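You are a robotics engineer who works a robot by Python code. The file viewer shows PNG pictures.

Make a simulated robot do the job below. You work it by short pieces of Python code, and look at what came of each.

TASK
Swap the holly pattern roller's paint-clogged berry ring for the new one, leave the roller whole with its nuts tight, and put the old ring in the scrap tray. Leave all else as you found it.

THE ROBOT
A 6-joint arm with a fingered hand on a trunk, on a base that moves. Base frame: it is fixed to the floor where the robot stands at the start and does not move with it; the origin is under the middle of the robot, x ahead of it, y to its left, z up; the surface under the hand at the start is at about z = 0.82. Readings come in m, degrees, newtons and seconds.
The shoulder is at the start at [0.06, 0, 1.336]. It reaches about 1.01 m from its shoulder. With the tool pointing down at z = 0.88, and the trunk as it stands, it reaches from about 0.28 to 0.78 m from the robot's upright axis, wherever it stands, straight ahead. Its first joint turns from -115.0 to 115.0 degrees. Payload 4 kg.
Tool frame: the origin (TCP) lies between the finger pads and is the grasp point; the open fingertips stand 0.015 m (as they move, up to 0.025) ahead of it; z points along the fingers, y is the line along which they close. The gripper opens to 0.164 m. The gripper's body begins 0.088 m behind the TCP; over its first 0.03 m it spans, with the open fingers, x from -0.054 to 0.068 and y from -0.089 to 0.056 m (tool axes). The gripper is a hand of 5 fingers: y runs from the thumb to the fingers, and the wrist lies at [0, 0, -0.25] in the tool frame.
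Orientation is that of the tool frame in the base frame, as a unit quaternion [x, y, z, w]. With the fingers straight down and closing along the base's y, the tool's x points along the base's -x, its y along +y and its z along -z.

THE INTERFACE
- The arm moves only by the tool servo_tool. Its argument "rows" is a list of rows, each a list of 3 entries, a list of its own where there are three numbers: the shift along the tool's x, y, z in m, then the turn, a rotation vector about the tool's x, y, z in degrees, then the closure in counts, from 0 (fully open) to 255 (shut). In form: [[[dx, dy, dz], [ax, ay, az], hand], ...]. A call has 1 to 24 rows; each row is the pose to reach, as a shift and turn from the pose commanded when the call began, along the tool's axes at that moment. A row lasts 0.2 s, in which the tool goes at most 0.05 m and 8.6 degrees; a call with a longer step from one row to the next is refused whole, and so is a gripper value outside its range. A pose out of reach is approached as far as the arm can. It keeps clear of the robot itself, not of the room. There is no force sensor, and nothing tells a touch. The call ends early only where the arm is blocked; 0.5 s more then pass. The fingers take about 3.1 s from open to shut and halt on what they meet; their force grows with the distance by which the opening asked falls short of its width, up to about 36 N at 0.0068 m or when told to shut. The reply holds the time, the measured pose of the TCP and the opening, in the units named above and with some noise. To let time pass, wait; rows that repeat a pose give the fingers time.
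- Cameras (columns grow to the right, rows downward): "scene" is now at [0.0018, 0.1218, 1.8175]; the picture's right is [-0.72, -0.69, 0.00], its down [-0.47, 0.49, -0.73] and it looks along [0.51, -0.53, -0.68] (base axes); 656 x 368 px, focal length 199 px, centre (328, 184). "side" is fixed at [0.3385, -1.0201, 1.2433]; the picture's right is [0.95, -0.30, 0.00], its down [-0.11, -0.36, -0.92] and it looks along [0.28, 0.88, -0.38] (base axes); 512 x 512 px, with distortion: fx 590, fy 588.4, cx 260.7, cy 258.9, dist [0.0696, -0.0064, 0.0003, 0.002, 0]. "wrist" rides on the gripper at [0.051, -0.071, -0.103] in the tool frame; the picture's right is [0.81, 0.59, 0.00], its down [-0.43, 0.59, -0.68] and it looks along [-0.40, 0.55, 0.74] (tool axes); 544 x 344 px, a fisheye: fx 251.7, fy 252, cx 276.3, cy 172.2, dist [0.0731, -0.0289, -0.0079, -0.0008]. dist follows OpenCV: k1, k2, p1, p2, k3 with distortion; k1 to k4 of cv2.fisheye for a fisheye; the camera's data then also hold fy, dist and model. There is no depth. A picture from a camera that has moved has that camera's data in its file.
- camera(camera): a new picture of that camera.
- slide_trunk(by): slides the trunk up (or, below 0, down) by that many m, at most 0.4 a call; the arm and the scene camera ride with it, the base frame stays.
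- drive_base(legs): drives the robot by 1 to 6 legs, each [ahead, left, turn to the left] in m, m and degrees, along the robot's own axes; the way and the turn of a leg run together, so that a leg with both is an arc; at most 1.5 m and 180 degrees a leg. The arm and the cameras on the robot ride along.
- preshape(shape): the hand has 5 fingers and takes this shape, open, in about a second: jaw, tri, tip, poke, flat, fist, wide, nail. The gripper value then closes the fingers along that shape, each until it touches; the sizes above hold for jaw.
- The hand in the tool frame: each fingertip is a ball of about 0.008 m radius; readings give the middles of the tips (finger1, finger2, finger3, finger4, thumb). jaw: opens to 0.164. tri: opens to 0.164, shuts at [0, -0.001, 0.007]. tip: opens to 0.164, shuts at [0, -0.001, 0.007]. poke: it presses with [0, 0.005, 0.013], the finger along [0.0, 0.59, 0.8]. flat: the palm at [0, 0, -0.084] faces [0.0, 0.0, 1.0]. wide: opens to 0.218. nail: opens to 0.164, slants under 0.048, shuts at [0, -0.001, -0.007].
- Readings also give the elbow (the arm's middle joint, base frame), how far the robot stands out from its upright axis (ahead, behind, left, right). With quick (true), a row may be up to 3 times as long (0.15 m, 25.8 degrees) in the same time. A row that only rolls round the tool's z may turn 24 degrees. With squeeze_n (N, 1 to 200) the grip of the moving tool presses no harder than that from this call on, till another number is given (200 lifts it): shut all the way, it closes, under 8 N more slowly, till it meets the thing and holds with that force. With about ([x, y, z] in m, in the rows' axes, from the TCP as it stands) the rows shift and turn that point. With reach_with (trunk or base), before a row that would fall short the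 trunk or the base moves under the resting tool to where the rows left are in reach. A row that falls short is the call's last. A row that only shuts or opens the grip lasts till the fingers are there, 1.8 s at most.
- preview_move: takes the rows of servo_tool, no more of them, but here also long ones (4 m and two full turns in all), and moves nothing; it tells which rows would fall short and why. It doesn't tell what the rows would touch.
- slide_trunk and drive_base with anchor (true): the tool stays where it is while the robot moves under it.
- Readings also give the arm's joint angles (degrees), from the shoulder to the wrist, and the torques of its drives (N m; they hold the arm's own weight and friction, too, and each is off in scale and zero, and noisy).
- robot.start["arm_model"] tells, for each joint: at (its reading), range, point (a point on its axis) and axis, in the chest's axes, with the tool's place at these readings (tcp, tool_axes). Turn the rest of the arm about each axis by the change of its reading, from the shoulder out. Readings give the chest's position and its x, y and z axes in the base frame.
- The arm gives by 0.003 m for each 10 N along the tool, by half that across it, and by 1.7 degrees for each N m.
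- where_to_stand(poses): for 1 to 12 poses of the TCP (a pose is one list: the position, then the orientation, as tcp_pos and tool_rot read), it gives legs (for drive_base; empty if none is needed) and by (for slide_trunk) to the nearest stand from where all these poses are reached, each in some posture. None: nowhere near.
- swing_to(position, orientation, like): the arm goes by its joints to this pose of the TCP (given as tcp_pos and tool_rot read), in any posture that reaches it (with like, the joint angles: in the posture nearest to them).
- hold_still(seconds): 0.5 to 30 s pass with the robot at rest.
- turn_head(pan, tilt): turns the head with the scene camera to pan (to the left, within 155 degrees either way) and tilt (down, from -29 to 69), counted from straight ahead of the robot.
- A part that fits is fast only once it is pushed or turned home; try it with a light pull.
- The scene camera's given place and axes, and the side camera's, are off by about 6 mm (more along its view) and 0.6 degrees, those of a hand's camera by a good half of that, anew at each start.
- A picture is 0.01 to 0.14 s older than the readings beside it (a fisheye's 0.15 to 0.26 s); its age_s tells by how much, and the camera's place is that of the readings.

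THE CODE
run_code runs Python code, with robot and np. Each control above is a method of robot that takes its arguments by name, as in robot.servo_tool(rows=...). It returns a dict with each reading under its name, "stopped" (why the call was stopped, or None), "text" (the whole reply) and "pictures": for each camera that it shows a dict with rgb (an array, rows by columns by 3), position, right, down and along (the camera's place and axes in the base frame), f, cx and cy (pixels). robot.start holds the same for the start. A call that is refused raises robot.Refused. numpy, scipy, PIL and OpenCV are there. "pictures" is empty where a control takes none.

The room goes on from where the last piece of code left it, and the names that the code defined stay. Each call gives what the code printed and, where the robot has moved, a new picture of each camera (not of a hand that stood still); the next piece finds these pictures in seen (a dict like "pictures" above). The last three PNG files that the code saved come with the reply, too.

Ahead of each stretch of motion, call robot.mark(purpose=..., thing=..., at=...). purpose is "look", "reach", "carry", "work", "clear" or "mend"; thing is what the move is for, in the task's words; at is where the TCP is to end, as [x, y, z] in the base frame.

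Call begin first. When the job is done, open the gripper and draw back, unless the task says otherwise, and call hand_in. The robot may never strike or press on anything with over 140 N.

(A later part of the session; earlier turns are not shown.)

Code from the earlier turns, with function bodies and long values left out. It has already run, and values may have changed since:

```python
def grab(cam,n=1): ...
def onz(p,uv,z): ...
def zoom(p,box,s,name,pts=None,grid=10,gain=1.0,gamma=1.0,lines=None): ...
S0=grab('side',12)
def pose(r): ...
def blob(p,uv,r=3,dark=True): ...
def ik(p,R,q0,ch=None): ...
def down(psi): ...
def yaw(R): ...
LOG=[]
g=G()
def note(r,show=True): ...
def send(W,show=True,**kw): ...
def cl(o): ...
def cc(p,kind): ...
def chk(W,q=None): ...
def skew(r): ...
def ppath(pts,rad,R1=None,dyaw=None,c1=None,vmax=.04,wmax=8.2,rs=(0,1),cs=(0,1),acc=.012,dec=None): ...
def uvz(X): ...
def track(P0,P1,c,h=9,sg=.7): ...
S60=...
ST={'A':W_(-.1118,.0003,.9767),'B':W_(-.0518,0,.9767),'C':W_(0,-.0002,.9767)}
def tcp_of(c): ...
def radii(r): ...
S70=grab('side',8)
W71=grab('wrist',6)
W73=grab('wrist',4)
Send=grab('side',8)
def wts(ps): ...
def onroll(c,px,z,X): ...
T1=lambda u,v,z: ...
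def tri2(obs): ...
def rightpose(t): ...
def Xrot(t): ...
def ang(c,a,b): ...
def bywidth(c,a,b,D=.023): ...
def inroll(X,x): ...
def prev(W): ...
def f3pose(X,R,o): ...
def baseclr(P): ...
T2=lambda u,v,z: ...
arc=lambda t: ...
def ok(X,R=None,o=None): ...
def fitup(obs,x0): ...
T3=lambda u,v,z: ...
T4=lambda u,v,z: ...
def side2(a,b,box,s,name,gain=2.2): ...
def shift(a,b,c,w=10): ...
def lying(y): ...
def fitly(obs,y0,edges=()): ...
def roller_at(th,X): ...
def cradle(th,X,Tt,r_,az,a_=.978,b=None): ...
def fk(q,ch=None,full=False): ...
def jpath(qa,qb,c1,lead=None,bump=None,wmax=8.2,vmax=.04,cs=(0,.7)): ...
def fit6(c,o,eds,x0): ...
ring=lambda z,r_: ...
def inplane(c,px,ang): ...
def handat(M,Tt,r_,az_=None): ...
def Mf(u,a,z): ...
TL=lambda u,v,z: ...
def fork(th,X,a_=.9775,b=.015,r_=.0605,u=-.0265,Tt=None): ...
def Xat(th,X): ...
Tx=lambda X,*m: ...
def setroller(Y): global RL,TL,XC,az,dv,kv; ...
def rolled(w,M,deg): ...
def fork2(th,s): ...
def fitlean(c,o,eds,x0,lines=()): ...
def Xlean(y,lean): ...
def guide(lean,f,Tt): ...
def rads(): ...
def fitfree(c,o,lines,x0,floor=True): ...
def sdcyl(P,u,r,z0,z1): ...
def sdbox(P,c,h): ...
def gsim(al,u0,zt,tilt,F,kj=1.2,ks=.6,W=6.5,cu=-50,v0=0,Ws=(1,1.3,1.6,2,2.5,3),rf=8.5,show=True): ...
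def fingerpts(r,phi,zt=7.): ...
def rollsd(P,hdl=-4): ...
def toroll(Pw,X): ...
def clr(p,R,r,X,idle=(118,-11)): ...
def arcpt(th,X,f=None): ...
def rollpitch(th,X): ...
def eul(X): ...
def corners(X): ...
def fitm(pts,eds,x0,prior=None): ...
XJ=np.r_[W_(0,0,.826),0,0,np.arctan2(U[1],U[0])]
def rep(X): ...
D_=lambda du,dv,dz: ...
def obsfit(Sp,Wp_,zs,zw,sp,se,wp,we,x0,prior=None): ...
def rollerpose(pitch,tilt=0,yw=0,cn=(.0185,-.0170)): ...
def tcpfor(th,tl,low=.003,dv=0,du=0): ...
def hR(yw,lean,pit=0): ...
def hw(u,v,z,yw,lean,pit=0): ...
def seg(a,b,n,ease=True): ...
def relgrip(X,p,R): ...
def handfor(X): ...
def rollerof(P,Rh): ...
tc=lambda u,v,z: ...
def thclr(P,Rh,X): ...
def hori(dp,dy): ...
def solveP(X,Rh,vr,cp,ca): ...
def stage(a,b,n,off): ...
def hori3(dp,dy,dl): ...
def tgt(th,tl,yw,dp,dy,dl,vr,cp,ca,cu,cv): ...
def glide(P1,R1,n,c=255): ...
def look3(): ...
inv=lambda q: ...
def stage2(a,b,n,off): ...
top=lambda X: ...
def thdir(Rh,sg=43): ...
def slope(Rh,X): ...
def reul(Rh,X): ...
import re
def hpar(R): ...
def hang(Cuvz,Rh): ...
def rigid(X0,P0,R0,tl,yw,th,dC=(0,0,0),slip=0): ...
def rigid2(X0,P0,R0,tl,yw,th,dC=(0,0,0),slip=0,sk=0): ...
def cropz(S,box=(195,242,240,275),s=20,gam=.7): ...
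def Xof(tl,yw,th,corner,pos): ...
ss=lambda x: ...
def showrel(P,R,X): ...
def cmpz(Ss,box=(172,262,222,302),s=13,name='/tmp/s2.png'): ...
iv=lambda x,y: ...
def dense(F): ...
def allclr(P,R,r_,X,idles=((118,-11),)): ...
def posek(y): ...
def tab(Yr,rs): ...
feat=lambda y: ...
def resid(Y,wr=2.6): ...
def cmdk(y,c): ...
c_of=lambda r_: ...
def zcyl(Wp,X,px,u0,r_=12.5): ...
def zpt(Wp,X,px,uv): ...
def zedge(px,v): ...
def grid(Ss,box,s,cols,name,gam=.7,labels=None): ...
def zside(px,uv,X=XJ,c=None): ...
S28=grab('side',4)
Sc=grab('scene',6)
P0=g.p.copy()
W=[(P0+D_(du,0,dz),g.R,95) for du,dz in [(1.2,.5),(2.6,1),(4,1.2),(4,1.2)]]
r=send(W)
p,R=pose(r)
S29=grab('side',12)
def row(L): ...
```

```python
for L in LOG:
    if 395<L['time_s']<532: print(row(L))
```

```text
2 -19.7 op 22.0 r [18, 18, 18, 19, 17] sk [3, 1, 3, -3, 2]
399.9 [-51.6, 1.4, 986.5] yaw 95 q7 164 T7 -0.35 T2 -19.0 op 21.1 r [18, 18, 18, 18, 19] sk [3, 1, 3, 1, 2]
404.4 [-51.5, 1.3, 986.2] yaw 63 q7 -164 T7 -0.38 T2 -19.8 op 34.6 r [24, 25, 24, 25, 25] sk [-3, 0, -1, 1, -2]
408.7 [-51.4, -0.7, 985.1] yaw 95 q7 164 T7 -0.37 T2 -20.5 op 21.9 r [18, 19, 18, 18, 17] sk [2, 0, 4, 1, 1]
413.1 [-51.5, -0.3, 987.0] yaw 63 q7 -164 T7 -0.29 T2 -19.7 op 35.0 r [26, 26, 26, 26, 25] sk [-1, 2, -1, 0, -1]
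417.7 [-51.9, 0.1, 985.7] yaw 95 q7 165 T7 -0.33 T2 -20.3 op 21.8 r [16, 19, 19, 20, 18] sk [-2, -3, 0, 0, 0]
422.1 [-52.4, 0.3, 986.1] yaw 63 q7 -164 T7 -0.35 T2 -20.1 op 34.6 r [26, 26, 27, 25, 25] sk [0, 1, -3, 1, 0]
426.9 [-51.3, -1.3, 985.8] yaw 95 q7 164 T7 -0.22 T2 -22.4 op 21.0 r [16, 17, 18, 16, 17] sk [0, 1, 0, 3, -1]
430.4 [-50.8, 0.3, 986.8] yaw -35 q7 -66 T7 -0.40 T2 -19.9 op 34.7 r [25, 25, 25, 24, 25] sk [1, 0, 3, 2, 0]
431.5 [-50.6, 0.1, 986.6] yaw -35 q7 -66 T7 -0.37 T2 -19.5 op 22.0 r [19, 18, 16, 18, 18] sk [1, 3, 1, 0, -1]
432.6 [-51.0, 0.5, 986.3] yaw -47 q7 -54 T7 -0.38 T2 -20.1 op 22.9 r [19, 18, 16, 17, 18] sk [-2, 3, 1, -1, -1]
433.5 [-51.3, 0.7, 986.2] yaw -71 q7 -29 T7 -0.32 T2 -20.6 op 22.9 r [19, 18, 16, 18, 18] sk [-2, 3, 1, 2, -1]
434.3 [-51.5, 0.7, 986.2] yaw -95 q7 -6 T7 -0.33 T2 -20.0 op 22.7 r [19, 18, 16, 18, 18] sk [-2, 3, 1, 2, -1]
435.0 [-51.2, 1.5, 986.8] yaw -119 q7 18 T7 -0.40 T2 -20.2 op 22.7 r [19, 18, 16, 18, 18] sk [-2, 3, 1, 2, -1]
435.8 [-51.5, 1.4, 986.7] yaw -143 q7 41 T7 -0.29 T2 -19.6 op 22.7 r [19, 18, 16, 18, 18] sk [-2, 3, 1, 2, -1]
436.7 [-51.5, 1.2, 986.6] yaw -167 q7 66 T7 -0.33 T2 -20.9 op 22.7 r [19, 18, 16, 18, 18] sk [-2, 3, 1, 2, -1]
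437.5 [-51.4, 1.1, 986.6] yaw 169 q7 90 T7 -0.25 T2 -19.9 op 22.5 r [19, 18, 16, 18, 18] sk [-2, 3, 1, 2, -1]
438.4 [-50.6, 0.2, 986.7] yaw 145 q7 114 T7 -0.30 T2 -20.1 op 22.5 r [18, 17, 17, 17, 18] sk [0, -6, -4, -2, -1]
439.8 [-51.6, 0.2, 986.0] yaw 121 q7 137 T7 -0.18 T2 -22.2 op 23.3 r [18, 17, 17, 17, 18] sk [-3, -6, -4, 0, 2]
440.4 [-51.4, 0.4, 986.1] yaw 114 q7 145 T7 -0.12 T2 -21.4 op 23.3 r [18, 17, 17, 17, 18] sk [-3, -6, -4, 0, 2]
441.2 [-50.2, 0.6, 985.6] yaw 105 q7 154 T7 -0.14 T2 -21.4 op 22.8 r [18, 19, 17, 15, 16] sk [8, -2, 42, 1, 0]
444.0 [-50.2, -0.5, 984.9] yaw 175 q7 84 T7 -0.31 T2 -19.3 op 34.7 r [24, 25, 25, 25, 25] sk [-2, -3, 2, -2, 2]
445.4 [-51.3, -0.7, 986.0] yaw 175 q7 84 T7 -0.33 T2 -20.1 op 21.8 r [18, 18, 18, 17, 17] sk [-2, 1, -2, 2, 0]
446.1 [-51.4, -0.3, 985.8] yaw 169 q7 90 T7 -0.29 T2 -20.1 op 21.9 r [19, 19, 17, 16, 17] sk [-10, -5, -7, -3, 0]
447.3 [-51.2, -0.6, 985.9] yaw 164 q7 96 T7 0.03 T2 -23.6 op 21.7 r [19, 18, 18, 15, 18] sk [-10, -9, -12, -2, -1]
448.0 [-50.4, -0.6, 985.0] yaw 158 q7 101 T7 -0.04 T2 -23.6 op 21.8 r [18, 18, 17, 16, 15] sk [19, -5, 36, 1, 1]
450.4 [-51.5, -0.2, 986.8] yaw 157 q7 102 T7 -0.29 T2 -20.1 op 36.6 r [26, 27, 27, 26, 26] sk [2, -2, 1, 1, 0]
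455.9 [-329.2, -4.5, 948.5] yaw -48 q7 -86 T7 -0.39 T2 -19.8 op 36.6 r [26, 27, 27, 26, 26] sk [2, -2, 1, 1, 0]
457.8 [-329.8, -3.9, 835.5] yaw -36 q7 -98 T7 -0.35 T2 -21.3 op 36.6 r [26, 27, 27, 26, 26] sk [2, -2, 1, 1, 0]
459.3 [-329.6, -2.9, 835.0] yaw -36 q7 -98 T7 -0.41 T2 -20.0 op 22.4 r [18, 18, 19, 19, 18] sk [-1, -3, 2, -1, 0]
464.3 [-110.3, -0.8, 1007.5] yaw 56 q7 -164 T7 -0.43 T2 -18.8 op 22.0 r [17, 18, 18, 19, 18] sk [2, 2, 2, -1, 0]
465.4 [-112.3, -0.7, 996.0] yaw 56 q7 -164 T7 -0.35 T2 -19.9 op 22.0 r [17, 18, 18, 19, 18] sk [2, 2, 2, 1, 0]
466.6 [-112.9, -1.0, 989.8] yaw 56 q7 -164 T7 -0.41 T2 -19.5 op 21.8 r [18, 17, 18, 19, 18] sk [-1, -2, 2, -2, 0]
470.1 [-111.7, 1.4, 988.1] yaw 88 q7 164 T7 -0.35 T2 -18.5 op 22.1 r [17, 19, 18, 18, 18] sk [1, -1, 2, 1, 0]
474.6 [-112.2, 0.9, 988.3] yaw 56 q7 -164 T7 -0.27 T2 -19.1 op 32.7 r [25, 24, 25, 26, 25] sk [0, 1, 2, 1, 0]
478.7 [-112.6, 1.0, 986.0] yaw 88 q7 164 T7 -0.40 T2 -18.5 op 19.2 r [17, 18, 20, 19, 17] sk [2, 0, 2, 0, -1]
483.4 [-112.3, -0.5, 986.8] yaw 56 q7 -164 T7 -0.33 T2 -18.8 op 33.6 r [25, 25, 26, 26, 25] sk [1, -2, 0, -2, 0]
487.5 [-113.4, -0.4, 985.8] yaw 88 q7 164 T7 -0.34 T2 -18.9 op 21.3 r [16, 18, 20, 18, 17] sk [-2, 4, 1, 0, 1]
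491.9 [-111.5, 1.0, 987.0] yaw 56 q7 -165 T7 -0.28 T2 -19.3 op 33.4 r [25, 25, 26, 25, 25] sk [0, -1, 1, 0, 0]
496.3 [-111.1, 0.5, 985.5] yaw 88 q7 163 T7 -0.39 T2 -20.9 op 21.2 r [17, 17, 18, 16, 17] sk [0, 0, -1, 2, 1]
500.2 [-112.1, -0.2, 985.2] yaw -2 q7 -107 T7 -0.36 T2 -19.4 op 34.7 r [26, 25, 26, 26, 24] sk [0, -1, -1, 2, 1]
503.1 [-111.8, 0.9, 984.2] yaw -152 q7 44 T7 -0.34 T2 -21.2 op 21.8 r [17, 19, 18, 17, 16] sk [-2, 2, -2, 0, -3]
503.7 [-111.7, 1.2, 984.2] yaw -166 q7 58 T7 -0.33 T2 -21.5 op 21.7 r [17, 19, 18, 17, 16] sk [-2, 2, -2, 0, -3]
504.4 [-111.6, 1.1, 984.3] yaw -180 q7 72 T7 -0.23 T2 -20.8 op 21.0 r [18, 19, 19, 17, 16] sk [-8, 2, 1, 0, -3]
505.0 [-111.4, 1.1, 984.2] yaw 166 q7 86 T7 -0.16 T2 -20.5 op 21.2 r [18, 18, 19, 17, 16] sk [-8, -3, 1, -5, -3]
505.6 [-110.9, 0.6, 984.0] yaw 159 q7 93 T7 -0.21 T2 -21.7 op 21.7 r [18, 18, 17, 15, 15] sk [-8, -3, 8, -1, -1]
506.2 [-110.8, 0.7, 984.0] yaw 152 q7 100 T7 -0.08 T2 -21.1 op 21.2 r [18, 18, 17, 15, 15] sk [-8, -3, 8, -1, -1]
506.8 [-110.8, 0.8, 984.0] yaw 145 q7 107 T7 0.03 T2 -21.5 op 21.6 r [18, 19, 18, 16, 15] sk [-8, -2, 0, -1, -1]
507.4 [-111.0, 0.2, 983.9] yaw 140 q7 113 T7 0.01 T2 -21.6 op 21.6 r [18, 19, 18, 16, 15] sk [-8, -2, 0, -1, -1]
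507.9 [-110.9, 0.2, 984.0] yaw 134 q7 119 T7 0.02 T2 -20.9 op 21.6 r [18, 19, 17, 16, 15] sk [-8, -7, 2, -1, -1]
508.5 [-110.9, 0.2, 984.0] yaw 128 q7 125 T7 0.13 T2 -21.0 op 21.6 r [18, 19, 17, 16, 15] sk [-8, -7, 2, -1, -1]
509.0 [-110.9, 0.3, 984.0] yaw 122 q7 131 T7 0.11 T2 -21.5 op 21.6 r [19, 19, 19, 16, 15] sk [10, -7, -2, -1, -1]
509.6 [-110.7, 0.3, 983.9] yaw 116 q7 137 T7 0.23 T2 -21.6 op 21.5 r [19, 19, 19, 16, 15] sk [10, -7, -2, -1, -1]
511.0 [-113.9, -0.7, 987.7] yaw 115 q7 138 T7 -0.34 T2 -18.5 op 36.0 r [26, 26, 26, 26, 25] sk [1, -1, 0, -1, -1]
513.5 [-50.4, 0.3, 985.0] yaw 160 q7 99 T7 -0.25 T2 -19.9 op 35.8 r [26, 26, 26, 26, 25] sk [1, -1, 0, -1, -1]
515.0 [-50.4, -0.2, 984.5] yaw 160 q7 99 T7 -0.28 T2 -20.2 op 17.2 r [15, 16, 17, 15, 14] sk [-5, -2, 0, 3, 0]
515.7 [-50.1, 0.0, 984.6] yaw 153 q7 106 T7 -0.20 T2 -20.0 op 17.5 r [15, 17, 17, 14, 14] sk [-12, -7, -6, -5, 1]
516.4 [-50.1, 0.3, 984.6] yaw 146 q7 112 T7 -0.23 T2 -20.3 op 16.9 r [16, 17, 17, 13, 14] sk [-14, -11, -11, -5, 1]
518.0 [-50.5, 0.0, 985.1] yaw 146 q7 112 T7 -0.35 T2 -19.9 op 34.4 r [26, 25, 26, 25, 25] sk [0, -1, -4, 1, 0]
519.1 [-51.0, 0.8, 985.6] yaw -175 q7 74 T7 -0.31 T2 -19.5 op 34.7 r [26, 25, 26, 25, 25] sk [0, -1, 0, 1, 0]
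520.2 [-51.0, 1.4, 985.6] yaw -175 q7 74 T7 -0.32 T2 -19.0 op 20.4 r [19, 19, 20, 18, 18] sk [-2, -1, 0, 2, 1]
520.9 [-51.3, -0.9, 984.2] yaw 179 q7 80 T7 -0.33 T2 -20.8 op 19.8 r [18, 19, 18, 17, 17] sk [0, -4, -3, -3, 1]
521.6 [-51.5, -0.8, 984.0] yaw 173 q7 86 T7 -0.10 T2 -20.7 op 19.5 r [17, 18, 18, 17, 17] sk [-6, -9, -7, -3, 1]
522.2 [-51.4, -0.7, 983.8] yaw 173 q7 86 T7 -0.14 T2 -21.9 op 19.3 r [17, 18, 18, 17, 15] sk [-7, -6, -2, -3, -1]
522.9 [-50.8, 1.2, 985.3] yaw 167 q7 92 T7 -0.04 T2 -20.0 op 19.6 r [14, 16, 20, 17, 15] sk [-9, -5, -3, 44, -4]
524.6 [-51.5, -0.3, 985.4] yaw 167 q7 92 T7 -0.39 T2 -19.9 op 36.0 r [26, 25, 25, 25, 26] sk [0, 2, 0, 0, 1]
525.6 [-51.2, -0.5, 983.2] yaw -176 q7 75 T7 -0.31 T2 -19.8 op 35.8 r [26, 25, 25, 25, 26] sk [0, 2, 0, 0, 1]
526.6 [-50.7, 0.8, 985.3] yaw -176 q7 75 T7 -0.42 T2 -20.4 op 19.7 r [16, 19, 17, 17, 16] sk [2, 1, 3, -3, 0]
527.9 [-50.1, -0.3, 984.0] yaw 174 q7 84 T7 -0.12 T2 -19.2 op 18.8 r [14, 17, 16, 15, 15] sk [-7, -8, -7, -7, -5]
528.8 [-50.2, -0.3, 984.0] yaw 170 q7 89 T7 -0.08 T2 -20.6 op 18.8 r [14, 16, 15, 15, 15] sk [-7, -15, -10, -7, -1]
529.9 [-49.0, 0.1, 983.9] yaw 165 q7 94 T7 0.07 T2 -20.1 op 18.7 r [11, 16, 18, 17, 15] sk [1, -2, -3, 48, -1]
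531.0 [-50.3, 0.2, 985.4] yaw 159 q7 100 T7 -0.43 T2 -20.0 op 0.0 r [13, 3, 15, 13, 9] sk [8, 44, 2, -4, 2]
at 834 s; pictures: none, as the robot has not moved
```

```python
for L in LOG:
    if 74<L['time_s']<84 or 105<L['time_s']<128 or 352<L['time_s']<385: print(row(L))
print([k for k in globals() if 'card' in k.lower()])
zoom(Sc,(280,90,385,182),11,'/tmp/s.png',grid=50,gamma=.9)
```

```text
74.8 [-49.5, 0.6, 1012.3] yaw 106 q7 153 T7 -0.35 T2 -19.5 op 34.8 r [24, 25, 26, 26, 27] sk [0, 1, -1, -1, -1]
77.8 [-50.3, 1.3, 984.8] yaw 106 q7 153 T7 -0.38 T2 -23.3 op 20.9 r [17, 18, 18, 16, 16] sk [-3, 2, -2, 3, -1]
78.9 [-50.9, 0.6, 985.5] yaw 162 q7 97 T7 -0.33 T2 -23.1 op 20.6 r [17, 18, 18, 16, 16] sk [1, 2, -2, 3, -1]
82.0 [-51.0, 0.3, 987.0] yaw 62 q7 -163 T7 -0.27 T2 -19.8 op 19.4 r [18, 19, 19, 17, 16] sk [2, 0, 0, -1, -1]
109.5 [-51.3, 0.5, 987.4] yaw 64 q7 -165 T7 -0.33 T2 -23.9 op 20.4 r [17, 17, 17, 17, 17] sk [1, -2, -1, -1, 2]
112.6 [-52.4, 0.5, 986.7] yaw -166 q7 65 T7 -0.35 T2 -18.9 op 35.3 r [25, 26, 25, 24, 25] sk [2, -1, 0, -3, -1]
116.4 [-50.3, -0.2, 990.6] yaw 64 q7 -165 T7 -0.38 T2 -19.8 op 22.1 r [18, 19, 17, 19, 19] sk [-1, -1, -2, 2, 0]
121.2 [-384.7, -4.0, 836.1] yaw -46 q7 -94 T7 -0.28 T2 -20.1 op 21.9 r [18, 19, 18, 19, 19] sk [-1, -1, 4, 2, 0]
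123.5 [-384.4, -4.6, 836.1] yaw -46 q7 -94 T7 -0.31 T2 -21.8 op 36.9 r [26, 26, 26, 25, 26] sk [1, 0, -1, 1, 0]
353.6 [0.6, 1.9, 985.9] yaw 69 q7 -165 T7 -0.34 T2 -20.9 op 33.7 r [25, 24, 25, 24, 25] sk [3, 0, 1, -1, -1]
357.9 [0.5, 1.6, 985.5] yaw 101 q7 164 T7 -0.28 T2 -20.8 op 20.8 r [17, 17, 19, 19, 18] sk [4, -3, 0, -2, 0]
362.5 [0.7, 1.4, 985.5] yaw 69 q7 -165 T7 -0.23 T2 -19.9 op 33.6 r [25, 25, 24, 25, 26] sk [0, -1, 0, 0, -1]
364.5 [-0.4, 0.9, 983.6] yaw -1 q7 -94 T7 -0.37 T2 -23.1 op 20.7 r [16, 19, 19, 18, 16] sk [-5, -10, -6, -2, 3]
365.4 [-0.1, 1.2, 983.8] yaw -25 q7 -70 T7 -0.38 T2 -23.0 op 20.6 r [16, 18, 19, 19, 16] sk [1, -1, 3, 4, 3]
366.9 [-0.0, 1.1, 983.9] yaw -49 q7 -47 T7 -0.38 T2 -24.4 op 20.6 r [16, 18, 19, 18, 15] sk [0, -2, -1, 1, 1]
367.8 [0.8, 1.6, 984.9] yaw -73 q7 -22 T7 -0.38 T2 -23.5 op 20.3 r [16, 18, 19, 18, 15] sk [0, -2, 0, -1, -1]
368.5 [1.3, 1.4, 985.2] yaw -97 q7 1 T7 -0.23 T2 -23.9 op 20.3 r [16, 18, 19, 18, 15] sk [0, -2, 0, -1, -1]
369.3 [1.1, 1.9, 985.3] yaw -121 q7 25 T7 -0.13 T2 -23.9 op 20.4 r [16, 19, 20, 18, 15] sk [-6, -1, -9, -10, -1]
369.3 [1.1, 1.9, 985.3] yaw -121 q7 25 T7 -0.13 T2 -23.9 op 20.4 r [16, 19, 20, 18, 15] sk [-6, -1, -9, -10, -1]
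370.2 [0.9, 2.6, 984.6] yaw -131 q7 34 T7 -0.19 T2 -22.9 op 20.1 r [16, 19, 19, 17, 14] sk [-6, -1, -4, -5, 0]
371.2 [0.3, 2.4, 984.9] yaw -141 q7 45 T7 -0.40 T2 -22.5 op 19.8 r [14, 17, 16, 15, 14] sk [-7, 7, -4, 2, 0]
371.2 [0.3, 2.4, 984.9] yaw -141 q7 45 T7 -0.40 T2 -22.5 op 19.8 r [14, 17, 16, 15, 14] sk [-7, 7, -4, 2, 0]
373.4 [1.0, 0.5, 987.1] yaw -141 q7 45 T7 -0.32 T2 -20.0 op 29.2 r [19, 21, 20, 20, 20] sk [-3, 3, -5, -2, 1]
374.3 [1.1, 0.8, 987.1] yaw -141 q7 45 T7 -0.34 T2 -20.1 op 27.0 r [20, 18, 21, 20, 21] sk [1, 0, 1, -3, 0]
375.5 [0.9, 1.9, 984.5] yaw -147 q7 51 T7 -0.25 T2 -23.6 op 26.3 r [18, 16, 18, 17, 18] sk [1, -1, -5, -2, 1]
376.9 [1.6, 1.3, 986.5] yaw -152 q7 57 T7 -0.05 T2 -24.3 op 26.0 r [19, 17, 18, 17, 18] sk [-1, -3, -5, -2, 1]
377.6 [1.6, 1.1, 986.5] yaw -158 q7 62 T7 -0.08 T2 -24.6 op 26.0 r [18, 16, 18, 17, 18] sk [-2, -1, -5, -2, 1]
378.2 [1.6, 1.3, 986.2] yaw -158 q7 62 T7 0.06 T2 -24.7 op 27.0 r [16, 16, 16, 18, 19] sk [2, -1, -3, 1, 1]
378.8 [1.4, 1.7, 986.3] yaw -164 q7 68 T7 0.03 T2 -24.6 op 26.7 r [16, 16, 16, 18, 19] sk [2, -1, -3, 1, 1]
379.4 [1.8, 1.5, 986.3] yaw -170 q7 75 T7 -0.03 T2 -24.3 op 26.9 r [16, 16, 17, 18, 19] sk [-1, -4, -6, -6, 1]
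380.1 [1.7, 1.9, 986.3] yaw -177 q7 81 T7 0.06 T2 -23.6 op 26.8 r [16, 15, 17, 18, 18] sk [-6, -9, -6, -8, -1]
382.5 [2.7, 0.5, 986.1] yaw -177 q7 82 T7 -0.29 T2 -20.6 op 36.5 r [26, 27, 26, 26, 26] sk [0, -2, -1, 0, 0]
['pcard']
at 834 s; pictures: s.png
```

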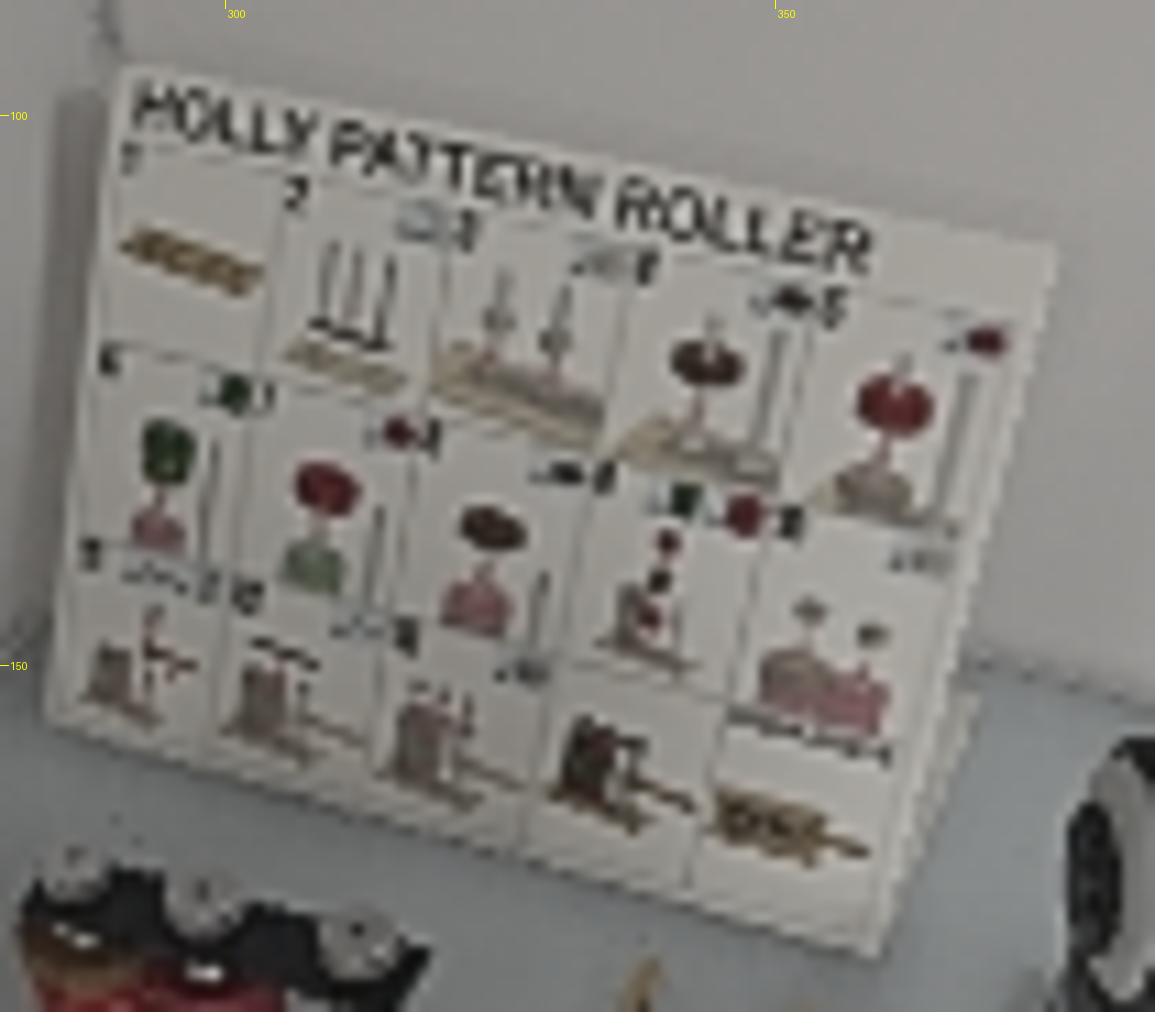

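```python
for L in LOG:
    if 371<L['time_s']<388 or 502<L['time_s']<510 or 525<L['time_s']<532 or 438<L['time_s']<448.5: print(L['time_s'],L.get('shape'),L['opening'],np.round(np.array(L['fingertips'])*1000).astype(int).tolist(),round(L['joint torques'][6]+.34,2),L['tcp_pos'][2])
import linecache
ks=[k for k in linecache.cache if k.startswith('code')];print(len(ks),ks[:3],ks[-3:])
```

```text
371.2 jaw 0.0198 [[13, -6, 5], [8, 14, 6], [-9, 14, 5], [-14, -5, 4], [0, -14, 5]] -0.06 0.9849
371.2 jaw 0.0198 [[13, -6, 5], [8, 14, 6], [-9, 14, 5], [-14, -5, 4], [0, -14, 5]] -0.06 0.9849
373.4 jaw 0.0292 [[18, -7, 5], [12, 18, 4], [-10, 18, 4], [-19, -6, 6], [0, -20, 6]] 0.02 0.9871
374.3 jaw 0.027 [[19, -6, 6], [10, 14, 7], [-13, 17, 6], [-20, -5, 7], [0, -21, 6]] 0.0 0.9871
375.5 jaw 0.0263 [[17, -5, 4], [10, 13, 6], [-9, 15, 4], [-16, -4, 6], [0, -18, 5]] 0.09 0.9845
376.9 jaw 0.026 [[18, -6, 4], [11, 13, 6], [-9, 15, 4], [-16, -4, 6], [0, -18, 5]] 0.29 0.9865
377.6 jaw 0.026 [[17, -6, 5], [10, 13, 6], [-9, 15, 4], [-16, -4, 6], [0, -18, 5]] 0.26 0.9865
378.2 jaw 0.027 [[16, -5, 4], [10, 13, 6], [-9, 14, 4], [-17, -6, 5], [0, -19, 5]] 0.4 0.9862
378.8 jaw 0.0267 [[16, -5, 4], [10, 13, 6], [-9, 14, 4], [-17, -6, 5], [0, -19, 5]] 0.37 0.9863
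379.4 jaw 0.0269 [[15, -5, 4], [10, 12, 5], [-8, 15, 4], [-18, -4, 6], [0, -19, 5]] 0.31 0.9863
380.1 jaw 0.0268 [[15, -7, 4], [11, 11, 6], [-8, 15, 4], [-18, -3, 6], [0, -18, 5]] 0.4 0.9863
382.5 jaw 0.0365 [[25, -8, 7], [16, 21, 6], [-15, 21, 8], [-25, -8, 6], [0, -26, 6]] 0.05 0.9861
387.6 jaw 0.036 [[25, -8, 7], [16, 20, 6], [-15, 21, 8], [-25, -8, 6], [0, -26, 6]] 0.0 0.8368
438.4 jaw 0.0225 [[17, -6, 6], [11, 12, 6], [-9, 15, 6], [-17, -5, 6], [0, -18, 6]] 0.04 0.9867
439.8 jaw 0.0233 [[17, -6, 4], [11, 12, 6], [-9, 14, 5], [-16, -5, 6], [0, -18, 5]] 0.16 0.986
440.4 jaw 0.0233 [[17, -6, 4], [11, 12, 6], [-9, 14, 5], [-16, -5, 6], [0, -18, 5]] 0.22 0.9861
441.2 jaw 0.0228 [[18, -3, 4], [12, 15, 7], [-17, 3, 3], [-14, -5, 6], [0, -16, 5]] 0.2 0.9856
444.0 jaw 0.0347 [[22, -8, 6], [16, 20, 6], [-16, 20, 8], [-24, -7, 6], [1, -25, 6]] 0.03 0.9849
445.4 jaw 0.0218 [[17, -6, 6], [10, 14, 6], [-10, 15, 7], [-16, -6, 6], [0, -17, 6]] 0.01 0.986
446.1 jaw 0.0219 [[16, -9, 6], [12, 14, 5], [-8, 15, 6], [-16, -4, 6], [0, -17, 6]] 0.05 0.9858
447.3 jaw 0.0217 [[16, -9, 6], [13, 13, 5], [-7, 16, 5], [-15, -4, 5], [0, -18, 4]] 0.37 0.9859
448.0 jaw 0.0218 [[18, 0, 5], [12, 14, 5], [-16, 5, 4], [-15, -5, 5], [0, -15, 6]] 0.3 0.985
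503.1 jaw 0.0218 [[16, -6, 6], [11, 16, 6], [-10, 15, 5], [-16, -5, 6], [-1, -16, 5]] 0.0 0.9842
503.7 jaw 0.0217 [[16, -6, 6], [11, 16, 6], [-10, 15, 5], [-16, -5, 6], [-1, -16, 5]] 0.01 0.9842
504.4 jaw 0.021 [[16, -8, 6], [11, 16, 6], [-11, 15, 6], [-16, -5, 6], [-1, -16, 6]] 0.11 0.9843
505.0 jaw 0.0212 [[16, -8, 6], [12, 14, 6], [-11, 15, 6], [-17, -4, 6], [-1, -16, 6]] 0.18 0.9842
505.6 jaw 0.0217 [[16, -8, 6], [12, 14, 6], [-12, 12, 4], [-15, -5, 6], [0, -15, 5]] 0.13 0.984
506.2 jaw 0.0212 [[16, -8, 6], [12, 14, 6], [-12, 12, 4], [-15, -5, 6], [0, -15, 5]] 0.26 0.984
506.8 jaw 0.0216 [[16, -8, 6], [12, 15, 6], [-10, 14, 5], [-16, -5, 4], [0, -15, 5]] 0.37 0.984
507.4 jaw 0.0216 [[16, -8, 6], [12, 15, 6], [-10, 14, 5], [-16, -5, 4], [0, -15, 5]] 0.35 0.9839
507.9 jaw 0.0216 [[16, -8, 6], [13, 14, 6], [-10, 14, 5], [-16, -5, 4], [0, -15, 5]] 0.36 0.984
508.5 jaw 0.0216 [[16, -8, 6], [13, 14, 6], [-10, 14, 5], [-16, -5, 4], [0, -15, 5]] 0.47 0.984
509.0 jaw 0.0216 [[19, -2, 6], [13, 14, 6], [-11, 16, 5], [-16, -5, 4], [0, -15, 5]] 0.45 0.984
509.6 jaw 0.0215 [[19, -2, 6], [13, 14, 6], [-11, 16, 5], [-16, -5, 4], [0, -15, 5]] 0.57 0.9839
525.6 jaw 0.0358 [[25, -8, 6], [14, 21, 8], [-15, 20, 5], [-24, -8, 5], [0, -26, 6]] 0.03 0.9832
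526.6 jaw 0.0197 [[15, -4, 7], [11, 16, 6], [-11, 14, 7], [-16, -4, 6], [0, -16, 5]] -0.08 0.9853
527.9 jaw 0.0188 [[13, -6, 4], [12, 12, 6], [-8, 14, 5], [-15, -3, 5], [-1, -15, 6]] 0.22 0.984
528.8 jaw 0.0188 [[13, -6, 4], [13, 10, 6], [-7, 14, 5], [-15, -3, 5], [0, -15, 5]] 0.26 0.984
529.9 jaw 0.0187 [[11, -3, 4], [10, 12, 6], [-10, 15, 7], [-7, -16, 3], [0, -15, 5]] 0.41 0.9839
531.0 jaw 0.0 [[12, -2, 11], [0, 3, 8], [-9, 12, 11], [-12, -3, 12], [0, -9, 10]] -0.09 0.9854
370 ['code0', 'code1', 'code2'] ['code367', 'code368', 'code369']
at 834 s; pictures: none, as the robot has not moved
```

```python
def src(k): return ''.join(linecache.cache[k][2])
out=[]
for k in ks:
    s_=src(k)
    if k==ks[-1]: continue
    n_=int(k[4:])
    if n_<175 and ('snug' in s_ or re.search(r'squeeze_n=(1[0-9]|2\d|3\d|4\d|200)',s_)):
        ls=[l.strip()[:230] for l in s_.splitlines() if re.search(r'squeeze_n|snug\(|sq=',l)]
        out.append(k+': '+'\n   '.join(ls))
print('\n'.join(out)[-7500:])
```

```text
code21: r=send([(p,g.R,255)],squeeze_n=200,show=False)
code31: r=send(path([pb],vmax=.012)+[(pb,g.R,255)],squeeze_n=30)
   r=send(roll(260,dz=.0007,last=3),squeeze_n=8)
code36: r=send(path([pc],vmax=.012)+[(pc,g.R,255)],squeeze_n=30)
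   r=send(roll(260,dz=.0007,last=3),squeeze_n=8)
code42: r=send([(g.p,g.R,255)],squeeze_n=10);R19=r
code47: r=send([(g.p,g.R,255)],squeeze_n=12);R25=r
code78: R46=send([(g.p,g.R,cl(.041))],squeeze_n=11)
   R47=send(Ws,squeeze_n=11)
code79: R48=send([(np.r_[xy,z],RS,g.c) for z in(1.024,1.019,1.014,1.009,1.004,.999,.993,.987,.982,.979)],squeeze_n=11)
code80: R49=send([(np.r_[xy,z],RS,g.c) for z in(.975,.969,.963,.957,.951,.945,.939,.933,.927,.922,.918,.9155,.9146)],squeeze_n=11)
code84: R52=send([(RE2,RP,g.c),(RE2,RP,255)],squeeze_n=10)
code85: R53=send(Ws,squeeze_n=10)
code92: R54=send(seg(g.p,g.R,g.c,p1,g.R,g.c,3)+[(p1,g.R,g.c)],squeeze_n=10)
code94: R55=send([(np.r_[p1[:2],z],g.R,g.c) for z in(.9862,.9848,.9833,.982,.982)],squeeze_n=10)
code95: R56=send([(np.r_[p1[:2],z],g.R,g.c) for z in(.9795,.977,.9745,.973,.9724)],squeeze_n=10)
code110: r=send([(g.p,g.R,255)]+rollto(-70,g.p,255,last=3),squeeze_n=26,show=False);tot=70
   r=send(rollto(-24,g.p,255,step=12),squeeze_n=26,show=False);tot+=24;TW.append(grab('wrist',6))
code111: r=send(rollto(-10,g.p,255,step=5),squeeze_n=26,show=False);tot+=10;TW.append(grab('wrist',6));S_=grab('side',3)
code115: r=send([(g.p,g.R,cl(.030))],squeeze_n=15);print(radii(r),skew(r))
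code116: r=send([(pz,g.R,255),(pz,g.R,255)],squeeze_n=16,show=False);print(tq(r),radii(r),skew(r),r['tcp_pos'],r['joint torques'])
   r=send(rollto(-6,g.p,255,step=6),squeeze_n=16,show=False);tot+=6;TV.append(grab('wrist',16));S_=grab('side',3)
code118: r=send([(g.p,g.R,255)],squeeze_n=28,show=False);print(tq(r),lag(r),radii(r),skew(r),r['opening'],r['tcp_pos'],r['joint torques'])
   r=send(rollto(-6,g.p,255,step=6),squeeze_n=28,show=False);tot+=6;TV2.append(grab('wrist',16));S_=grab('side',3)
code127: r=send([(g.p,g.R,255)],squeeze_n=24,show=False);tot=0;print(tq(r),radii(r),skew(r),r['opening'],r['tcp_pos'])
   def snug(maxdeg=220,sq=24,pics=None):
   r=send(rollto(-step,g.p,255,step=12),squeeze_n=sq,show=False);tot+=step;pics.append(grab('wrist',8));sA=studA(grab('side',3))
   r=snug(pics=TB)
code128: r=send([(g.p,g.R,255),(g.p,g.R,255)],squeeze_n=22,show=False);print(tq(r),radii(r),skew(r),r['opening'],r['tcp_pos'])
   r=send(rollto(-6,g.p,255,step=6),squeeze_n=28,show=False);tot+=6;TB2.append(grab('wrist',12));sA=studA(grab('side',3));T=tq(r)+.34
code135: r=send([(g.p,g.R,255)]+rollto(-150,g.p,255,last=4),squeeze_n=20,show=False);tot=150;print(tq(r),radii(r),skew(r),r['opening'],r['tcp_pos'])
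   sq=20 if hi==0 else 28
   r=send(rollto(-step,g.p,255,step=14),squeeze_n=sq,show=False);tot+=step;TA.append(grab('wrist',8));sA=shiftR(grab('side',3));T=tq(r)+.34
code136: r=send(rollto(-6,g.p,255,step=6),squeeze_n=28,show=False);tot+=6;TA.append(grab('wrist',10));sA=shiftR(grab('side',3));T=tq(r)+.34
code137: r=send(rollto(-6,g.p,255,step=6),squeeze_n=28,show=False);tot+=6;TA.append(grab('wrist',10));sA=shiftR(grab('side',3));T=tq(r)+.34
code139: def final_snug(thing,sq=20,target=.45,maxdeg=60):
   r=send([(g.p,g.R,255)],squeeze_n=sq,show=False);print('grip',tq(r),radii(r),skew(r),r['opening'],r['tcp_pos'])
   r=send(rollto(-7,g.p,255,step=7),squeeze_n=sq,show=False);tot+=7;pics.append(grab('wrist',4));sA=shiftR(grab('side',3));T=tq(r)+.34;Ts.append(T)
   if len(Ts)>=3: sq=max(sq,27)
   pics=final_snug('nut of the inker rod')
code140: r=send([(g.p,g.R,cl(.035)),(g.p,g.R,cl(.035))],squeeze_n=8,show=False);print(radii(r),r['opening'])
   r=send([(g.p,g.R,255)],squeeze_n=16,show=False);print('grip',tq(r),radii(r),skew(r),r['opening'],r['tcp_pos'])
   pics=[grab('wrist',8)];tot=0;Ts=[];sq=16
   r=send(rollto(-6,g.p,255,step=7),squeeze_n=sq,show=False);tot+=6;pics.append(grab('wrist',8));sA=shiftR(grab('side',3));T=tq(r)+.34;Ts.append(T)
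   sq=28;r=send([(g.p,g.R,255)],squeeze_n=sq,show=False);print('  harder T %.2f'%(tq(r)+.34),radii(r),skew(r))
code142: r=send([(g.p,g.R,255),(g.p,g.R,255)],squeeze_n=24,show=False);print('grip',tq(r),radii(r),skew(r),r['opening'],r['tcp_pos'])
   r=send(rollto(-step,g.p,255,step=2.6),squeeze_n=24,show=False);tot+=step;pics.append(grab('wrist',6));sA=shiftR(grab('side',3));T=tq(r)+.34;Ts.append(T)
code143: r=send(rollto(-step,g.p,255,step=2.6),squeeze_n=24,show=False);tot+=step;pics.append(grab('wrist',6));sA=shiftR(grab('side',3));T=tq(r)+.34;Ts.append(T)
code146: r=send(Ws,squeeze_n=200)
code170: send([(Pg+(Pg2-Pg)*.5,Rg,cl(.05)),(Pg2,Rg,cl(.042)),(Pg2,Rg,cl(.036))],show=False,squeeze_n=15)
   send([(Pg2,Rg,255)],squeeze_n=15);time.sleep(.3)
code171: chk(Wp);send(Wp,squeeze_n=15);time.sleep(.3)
at 834 s; pictures: none, as the robot has not moved
```

```python
q0=np.array(g.r['joint angles']);ch0=np.array(g.r['chest position'])
def yaw_for(P,q7,y0=80):
    q,e=ik(P,down(y0),q0,ch0);return y0+(q[6]-q7),q
for k in 'ABC':
    P=np.r_[ST[k][:2],.987];y,q=yaw_for(P,-164);print(k,uvz(P),round(y,1),np.round(q,1))
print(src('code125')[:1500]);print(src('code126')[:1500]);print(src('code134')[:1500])
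```

```text
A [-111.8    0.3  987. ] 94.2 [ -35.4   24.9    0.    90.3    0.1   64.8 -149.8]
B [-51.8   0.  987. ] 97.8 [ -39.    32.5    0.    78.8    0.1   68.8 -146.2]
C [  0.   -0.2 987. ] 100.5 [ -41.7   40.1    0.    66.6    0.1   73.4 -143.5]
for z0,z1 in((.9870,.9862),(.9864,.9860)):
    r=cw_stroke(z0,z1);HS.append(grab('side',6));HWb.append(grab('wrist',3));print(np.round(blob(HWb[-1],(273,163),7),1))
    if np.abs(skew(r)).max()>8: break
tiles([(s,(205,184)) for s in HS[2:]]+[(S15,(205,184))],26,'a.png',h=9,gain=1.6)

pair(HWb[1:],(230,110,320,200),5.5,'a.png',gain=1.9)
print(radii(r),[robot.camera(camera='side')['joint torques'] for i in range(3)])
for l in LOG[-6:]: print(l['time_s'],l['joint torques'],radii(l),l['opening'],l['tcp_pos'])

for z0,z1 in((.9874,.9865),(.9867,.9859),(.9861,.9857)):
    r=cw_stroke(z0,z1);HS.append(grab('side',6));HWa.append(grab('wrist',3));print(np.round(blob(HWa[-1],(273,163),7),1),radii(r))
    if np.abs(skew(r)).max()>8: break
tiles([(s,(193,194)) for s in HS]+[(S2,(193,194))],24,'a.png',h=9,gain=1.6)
at 834 s; pictures: none, as the robot has not moved
```

```python
XA_=ST['A'][:2].copy()
robot.mark(purpose="mend",thing="nut of the handle post",at=[float(XA_[0]),float(XA_[1]),1.012])
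r=robot.preshape(shape='jaw');note(r);g.c=0
pm,Rm=pose(r)
W=ppath([g.p+D_(-3,0,135),np.r_[XA_,1.045],np.r_[XA_,1.014]],[.07,.025],dyaw=94-yaw(g.R),c1=cl(.036),rs=(.15,.9),cs=(.1,.9),vmax=.04,acc=.01,dec=.005)
Q=chk(W)
XS=XJ.copy();XS[:3]+=D_(-.5,.5,0)
def jawclr(P,R,c):
    r_=8+(1-c/255)*82;return min(min(rollsd(toroll(P+R.apply(dense(fingerpts(r_,ph))/1000),XS),hdl=8).values()) for ph in (342,54,126,198,270))-9
cs_=[round(jawclr(w[0]-[0,0,.003],w[1],c)) for w,c in zip(W,[0]+[w[2] for w in W])];print(cs_)
if min(cs_)>7:
    r=send(W,squeeze_n=8)
    Wh=grab('wrist',4);Sh=grab('side',4);zoom(Wh,(205,70,345,210),6,'/tmp/w.png',grid=20,gamma=.7)
    grid([S0,Sh],(150,160,250,305),6,2,'/tmp/s.png')
```

```text
t 834.5 stop None tcp [ 0.3707 -0.3617  0.8923] err mm [-2.7  0.3 -2.6] rot err [-0.2  0.   0.1] yaw 65.1 open 0.1582
  q [-12.2, 7.5, 0.0, 130.1, 0.0, 42.4, -158.1] tq [0.84, -11.15, 1.78, -9.31, 0.16, 0.06, -0.41] chest z 1.0701
  tips [[87.0, -27.3, 6.7], [52.1, 71.7, 6.8], [-52.3, 72.7, 6.8], [-86.1, -27.8, 5.7], [-0.5, -87.4, 6.5]]
rows 19 q min [ -35.   -2.    0.   88.    0.   44. -165.] max [ -12.   23.    0.  129.    0.   71. -158.] end [ -35.   23.    0.   88.    0.   68. -164.]
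[24, 25, 36, 55, 77, 94, 104, 108, 96, 79, 64, 51, 42, 39, 41, 36, 26, 18, 15]
t 838.8 stop None tcp [ 0.5133 -0.1466  1.0102] err mm [-3.   0.1 -3.8] rot err [0.1 0.4 0.2] yaw 94.2 open 0.034
  q [-35.4, 23.2, 0.0, 89.0, 0.3, 67.9, -164.1] tq [0.4, -19.63, 1.55, -11.5, 0.21, -0.05, -0.43] chest z 1.0705
  tips [[23.8, -6.3, 5.6], [14.0, 19.8, 6.3], [-14.7, 19.2, 5.7], [-22.5, -7.5, 6.3], [-0.2, -24.3, 5.8]]
at 839 s; pictures: scene, wrist, side, w.png, s.png
```

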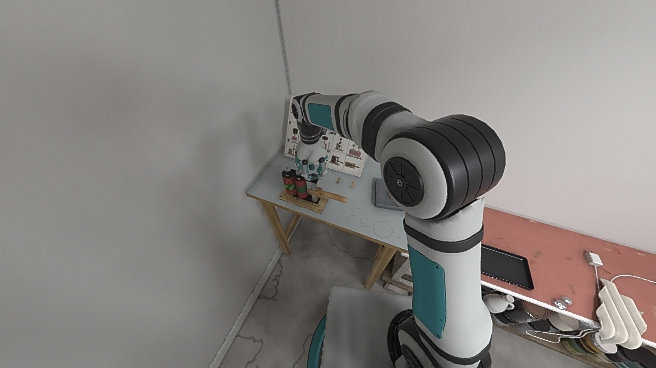

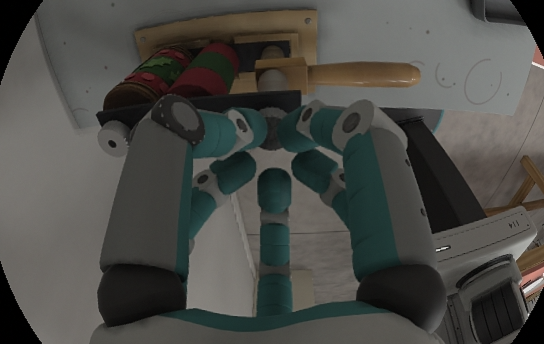

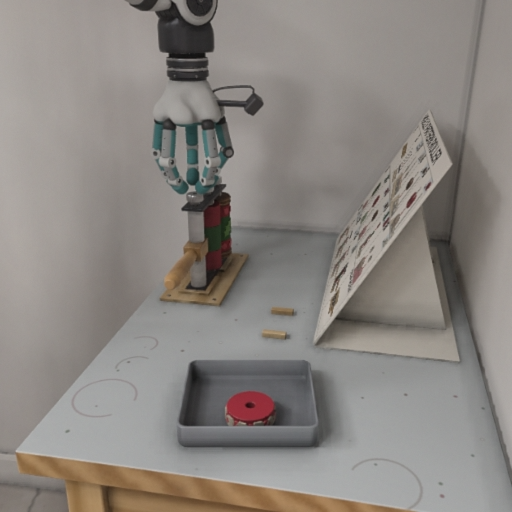

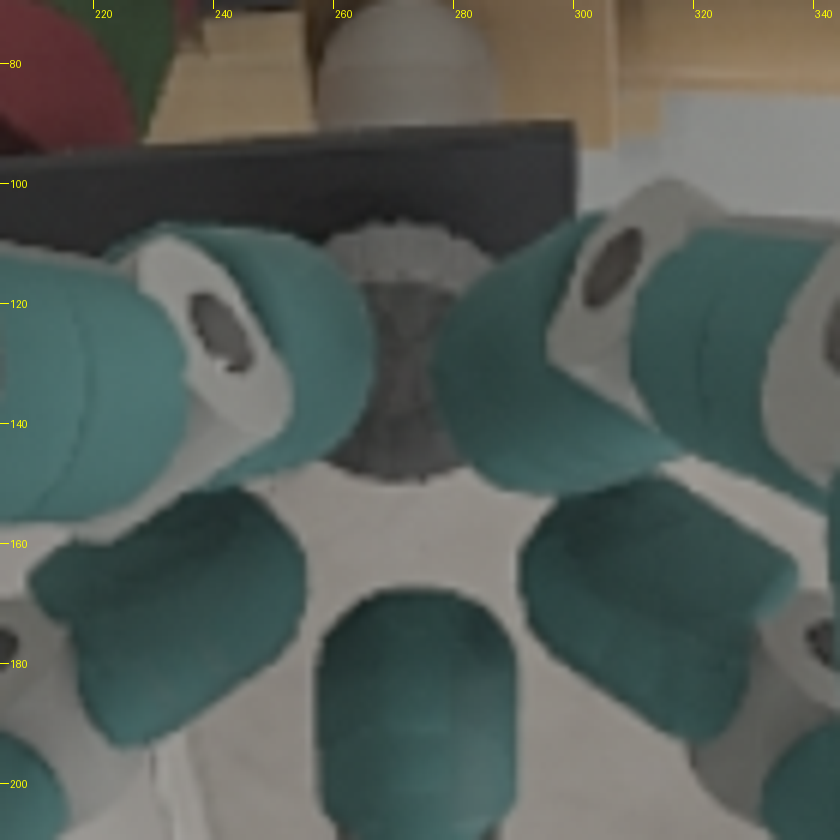

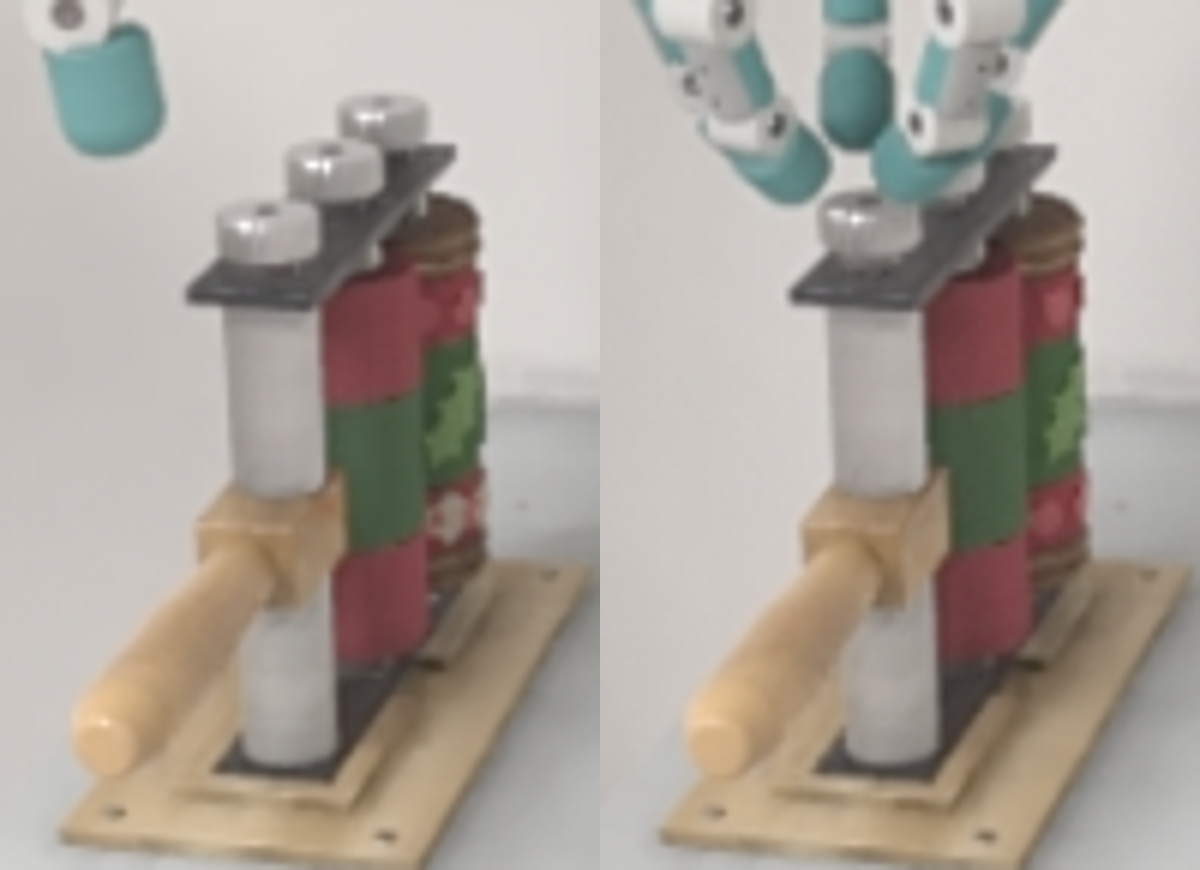

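```python
cw=cc(Wh,'wrist');pm,Rm=pose(g.r)
for z_ in (.9858,.9868,.9878):
    a,b=onz(cw,(271.2,116.3),z_),onz(cw,(270.7,149.7),z_);print(z_,uvz((a+b)/2),round(np.linalg.norm(a-b)*1000,1))
print('C hole',uvz(onz(cw,blob(Wh,(112,144),4),.985)),'plate corner',uvz(onz(cw,(300.3,92.5),.968)))
print('axis at nut',uvz(pm+Rm.apply([0,0,.03])),'cmd',uvz(g.p))
# the same check on the earlier hover over this nut
c71_=cc(W71,'wrist');pt,Rt=tcp_of(c71_);print(uvz(pt),uvz(onz(cc(W73,'wrist'),blob(W73,(273,162),7),.9865)),uvz(tcp_of(cc(W73,'wrist'))[0]))
```

```text
0.9858 [-111.9    0.2  985.8] 24.3
0.9868 [-111.9    0.9  986.8] 24.1
0.9878 [-112.     1.6  987.8] 23.9
C hole [ -0.2  -0.  985. ] plate corner [-130.7   18.4  968. ]
axis at nut [-113.3   -2.5  980.2] cmd [-111.8    0.3 1014. ]
[-113.3    0.4 1007.7] [-111.7   -0.4  986.5] [-114.1    0.9  989. ]
at 839 s; pictures: none, as the robot has not moved
```

```python
P0=g.p.copy();P1=P0+D_(1.3,2.8,-22.5)
W=[(P0+D_(1.3*a,2.8*a,-22.5*b),g.R,g.c) for a,b in ((.5,.1),(.9,.35),(1,.65),(1,.9),(1,1))]
robot.mark(purpose="mend",thing="nut of the handle post",at=[float(x) for x in P1])
r=send(W)
def centre(zt,guess=(273,162),n=4):
    Wc_=grab('wrist',n);c=cc(Wc_,'wrist');pt,Rt=tcp_of(c);q=blob(Wc_,guess,7);X=onz(c,q,zt);ax=pt+Rt.apply([0,0,pt[2]-zt])
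    print('blob',np.round(q,1),'nut',uvz(X),'axis',uvz(ax),'tcp',uvz(pt));return Wc_,(X-ax)[:2]
Wc_,d=centre(.9868);zoom(Wc_,(205,90,345,230),6,'/tmp/w.png',grid=20,gamma=.7);print(d*1000)
```

```text
t 840.1 stop None tcp [ 0.5165 -0.1471  0.9873] err mm [-2.8 -0.2 -4.2] rot err [0.1 0.4 0.2] yaw 94.2 open 0.0353
  q [-35.3, 24.7, 0.0, 90.2, 0.3, 65.2, -164.2] tq [-0.24, -19.68, 1.91, -11.78, 0.13, -0.07, -0.26] chest z 1.0705
  tips [[24.3, -8.2, 5.4], [14.9, 20.5, 6.8], [-15.4, 20.4, 7.3], [-25.2, -7.6, 7.4], [-0.2, -25.7, 6.9]]
blob [272.1 160. ] nut [-112.     0.9  986.8] axis [-113.6    1.2  986.8] tcp [-113.6    1.2  988.4]
[0.4949 1.5592]
at 840 s; pictures: scene, wrist, side, w.png
```

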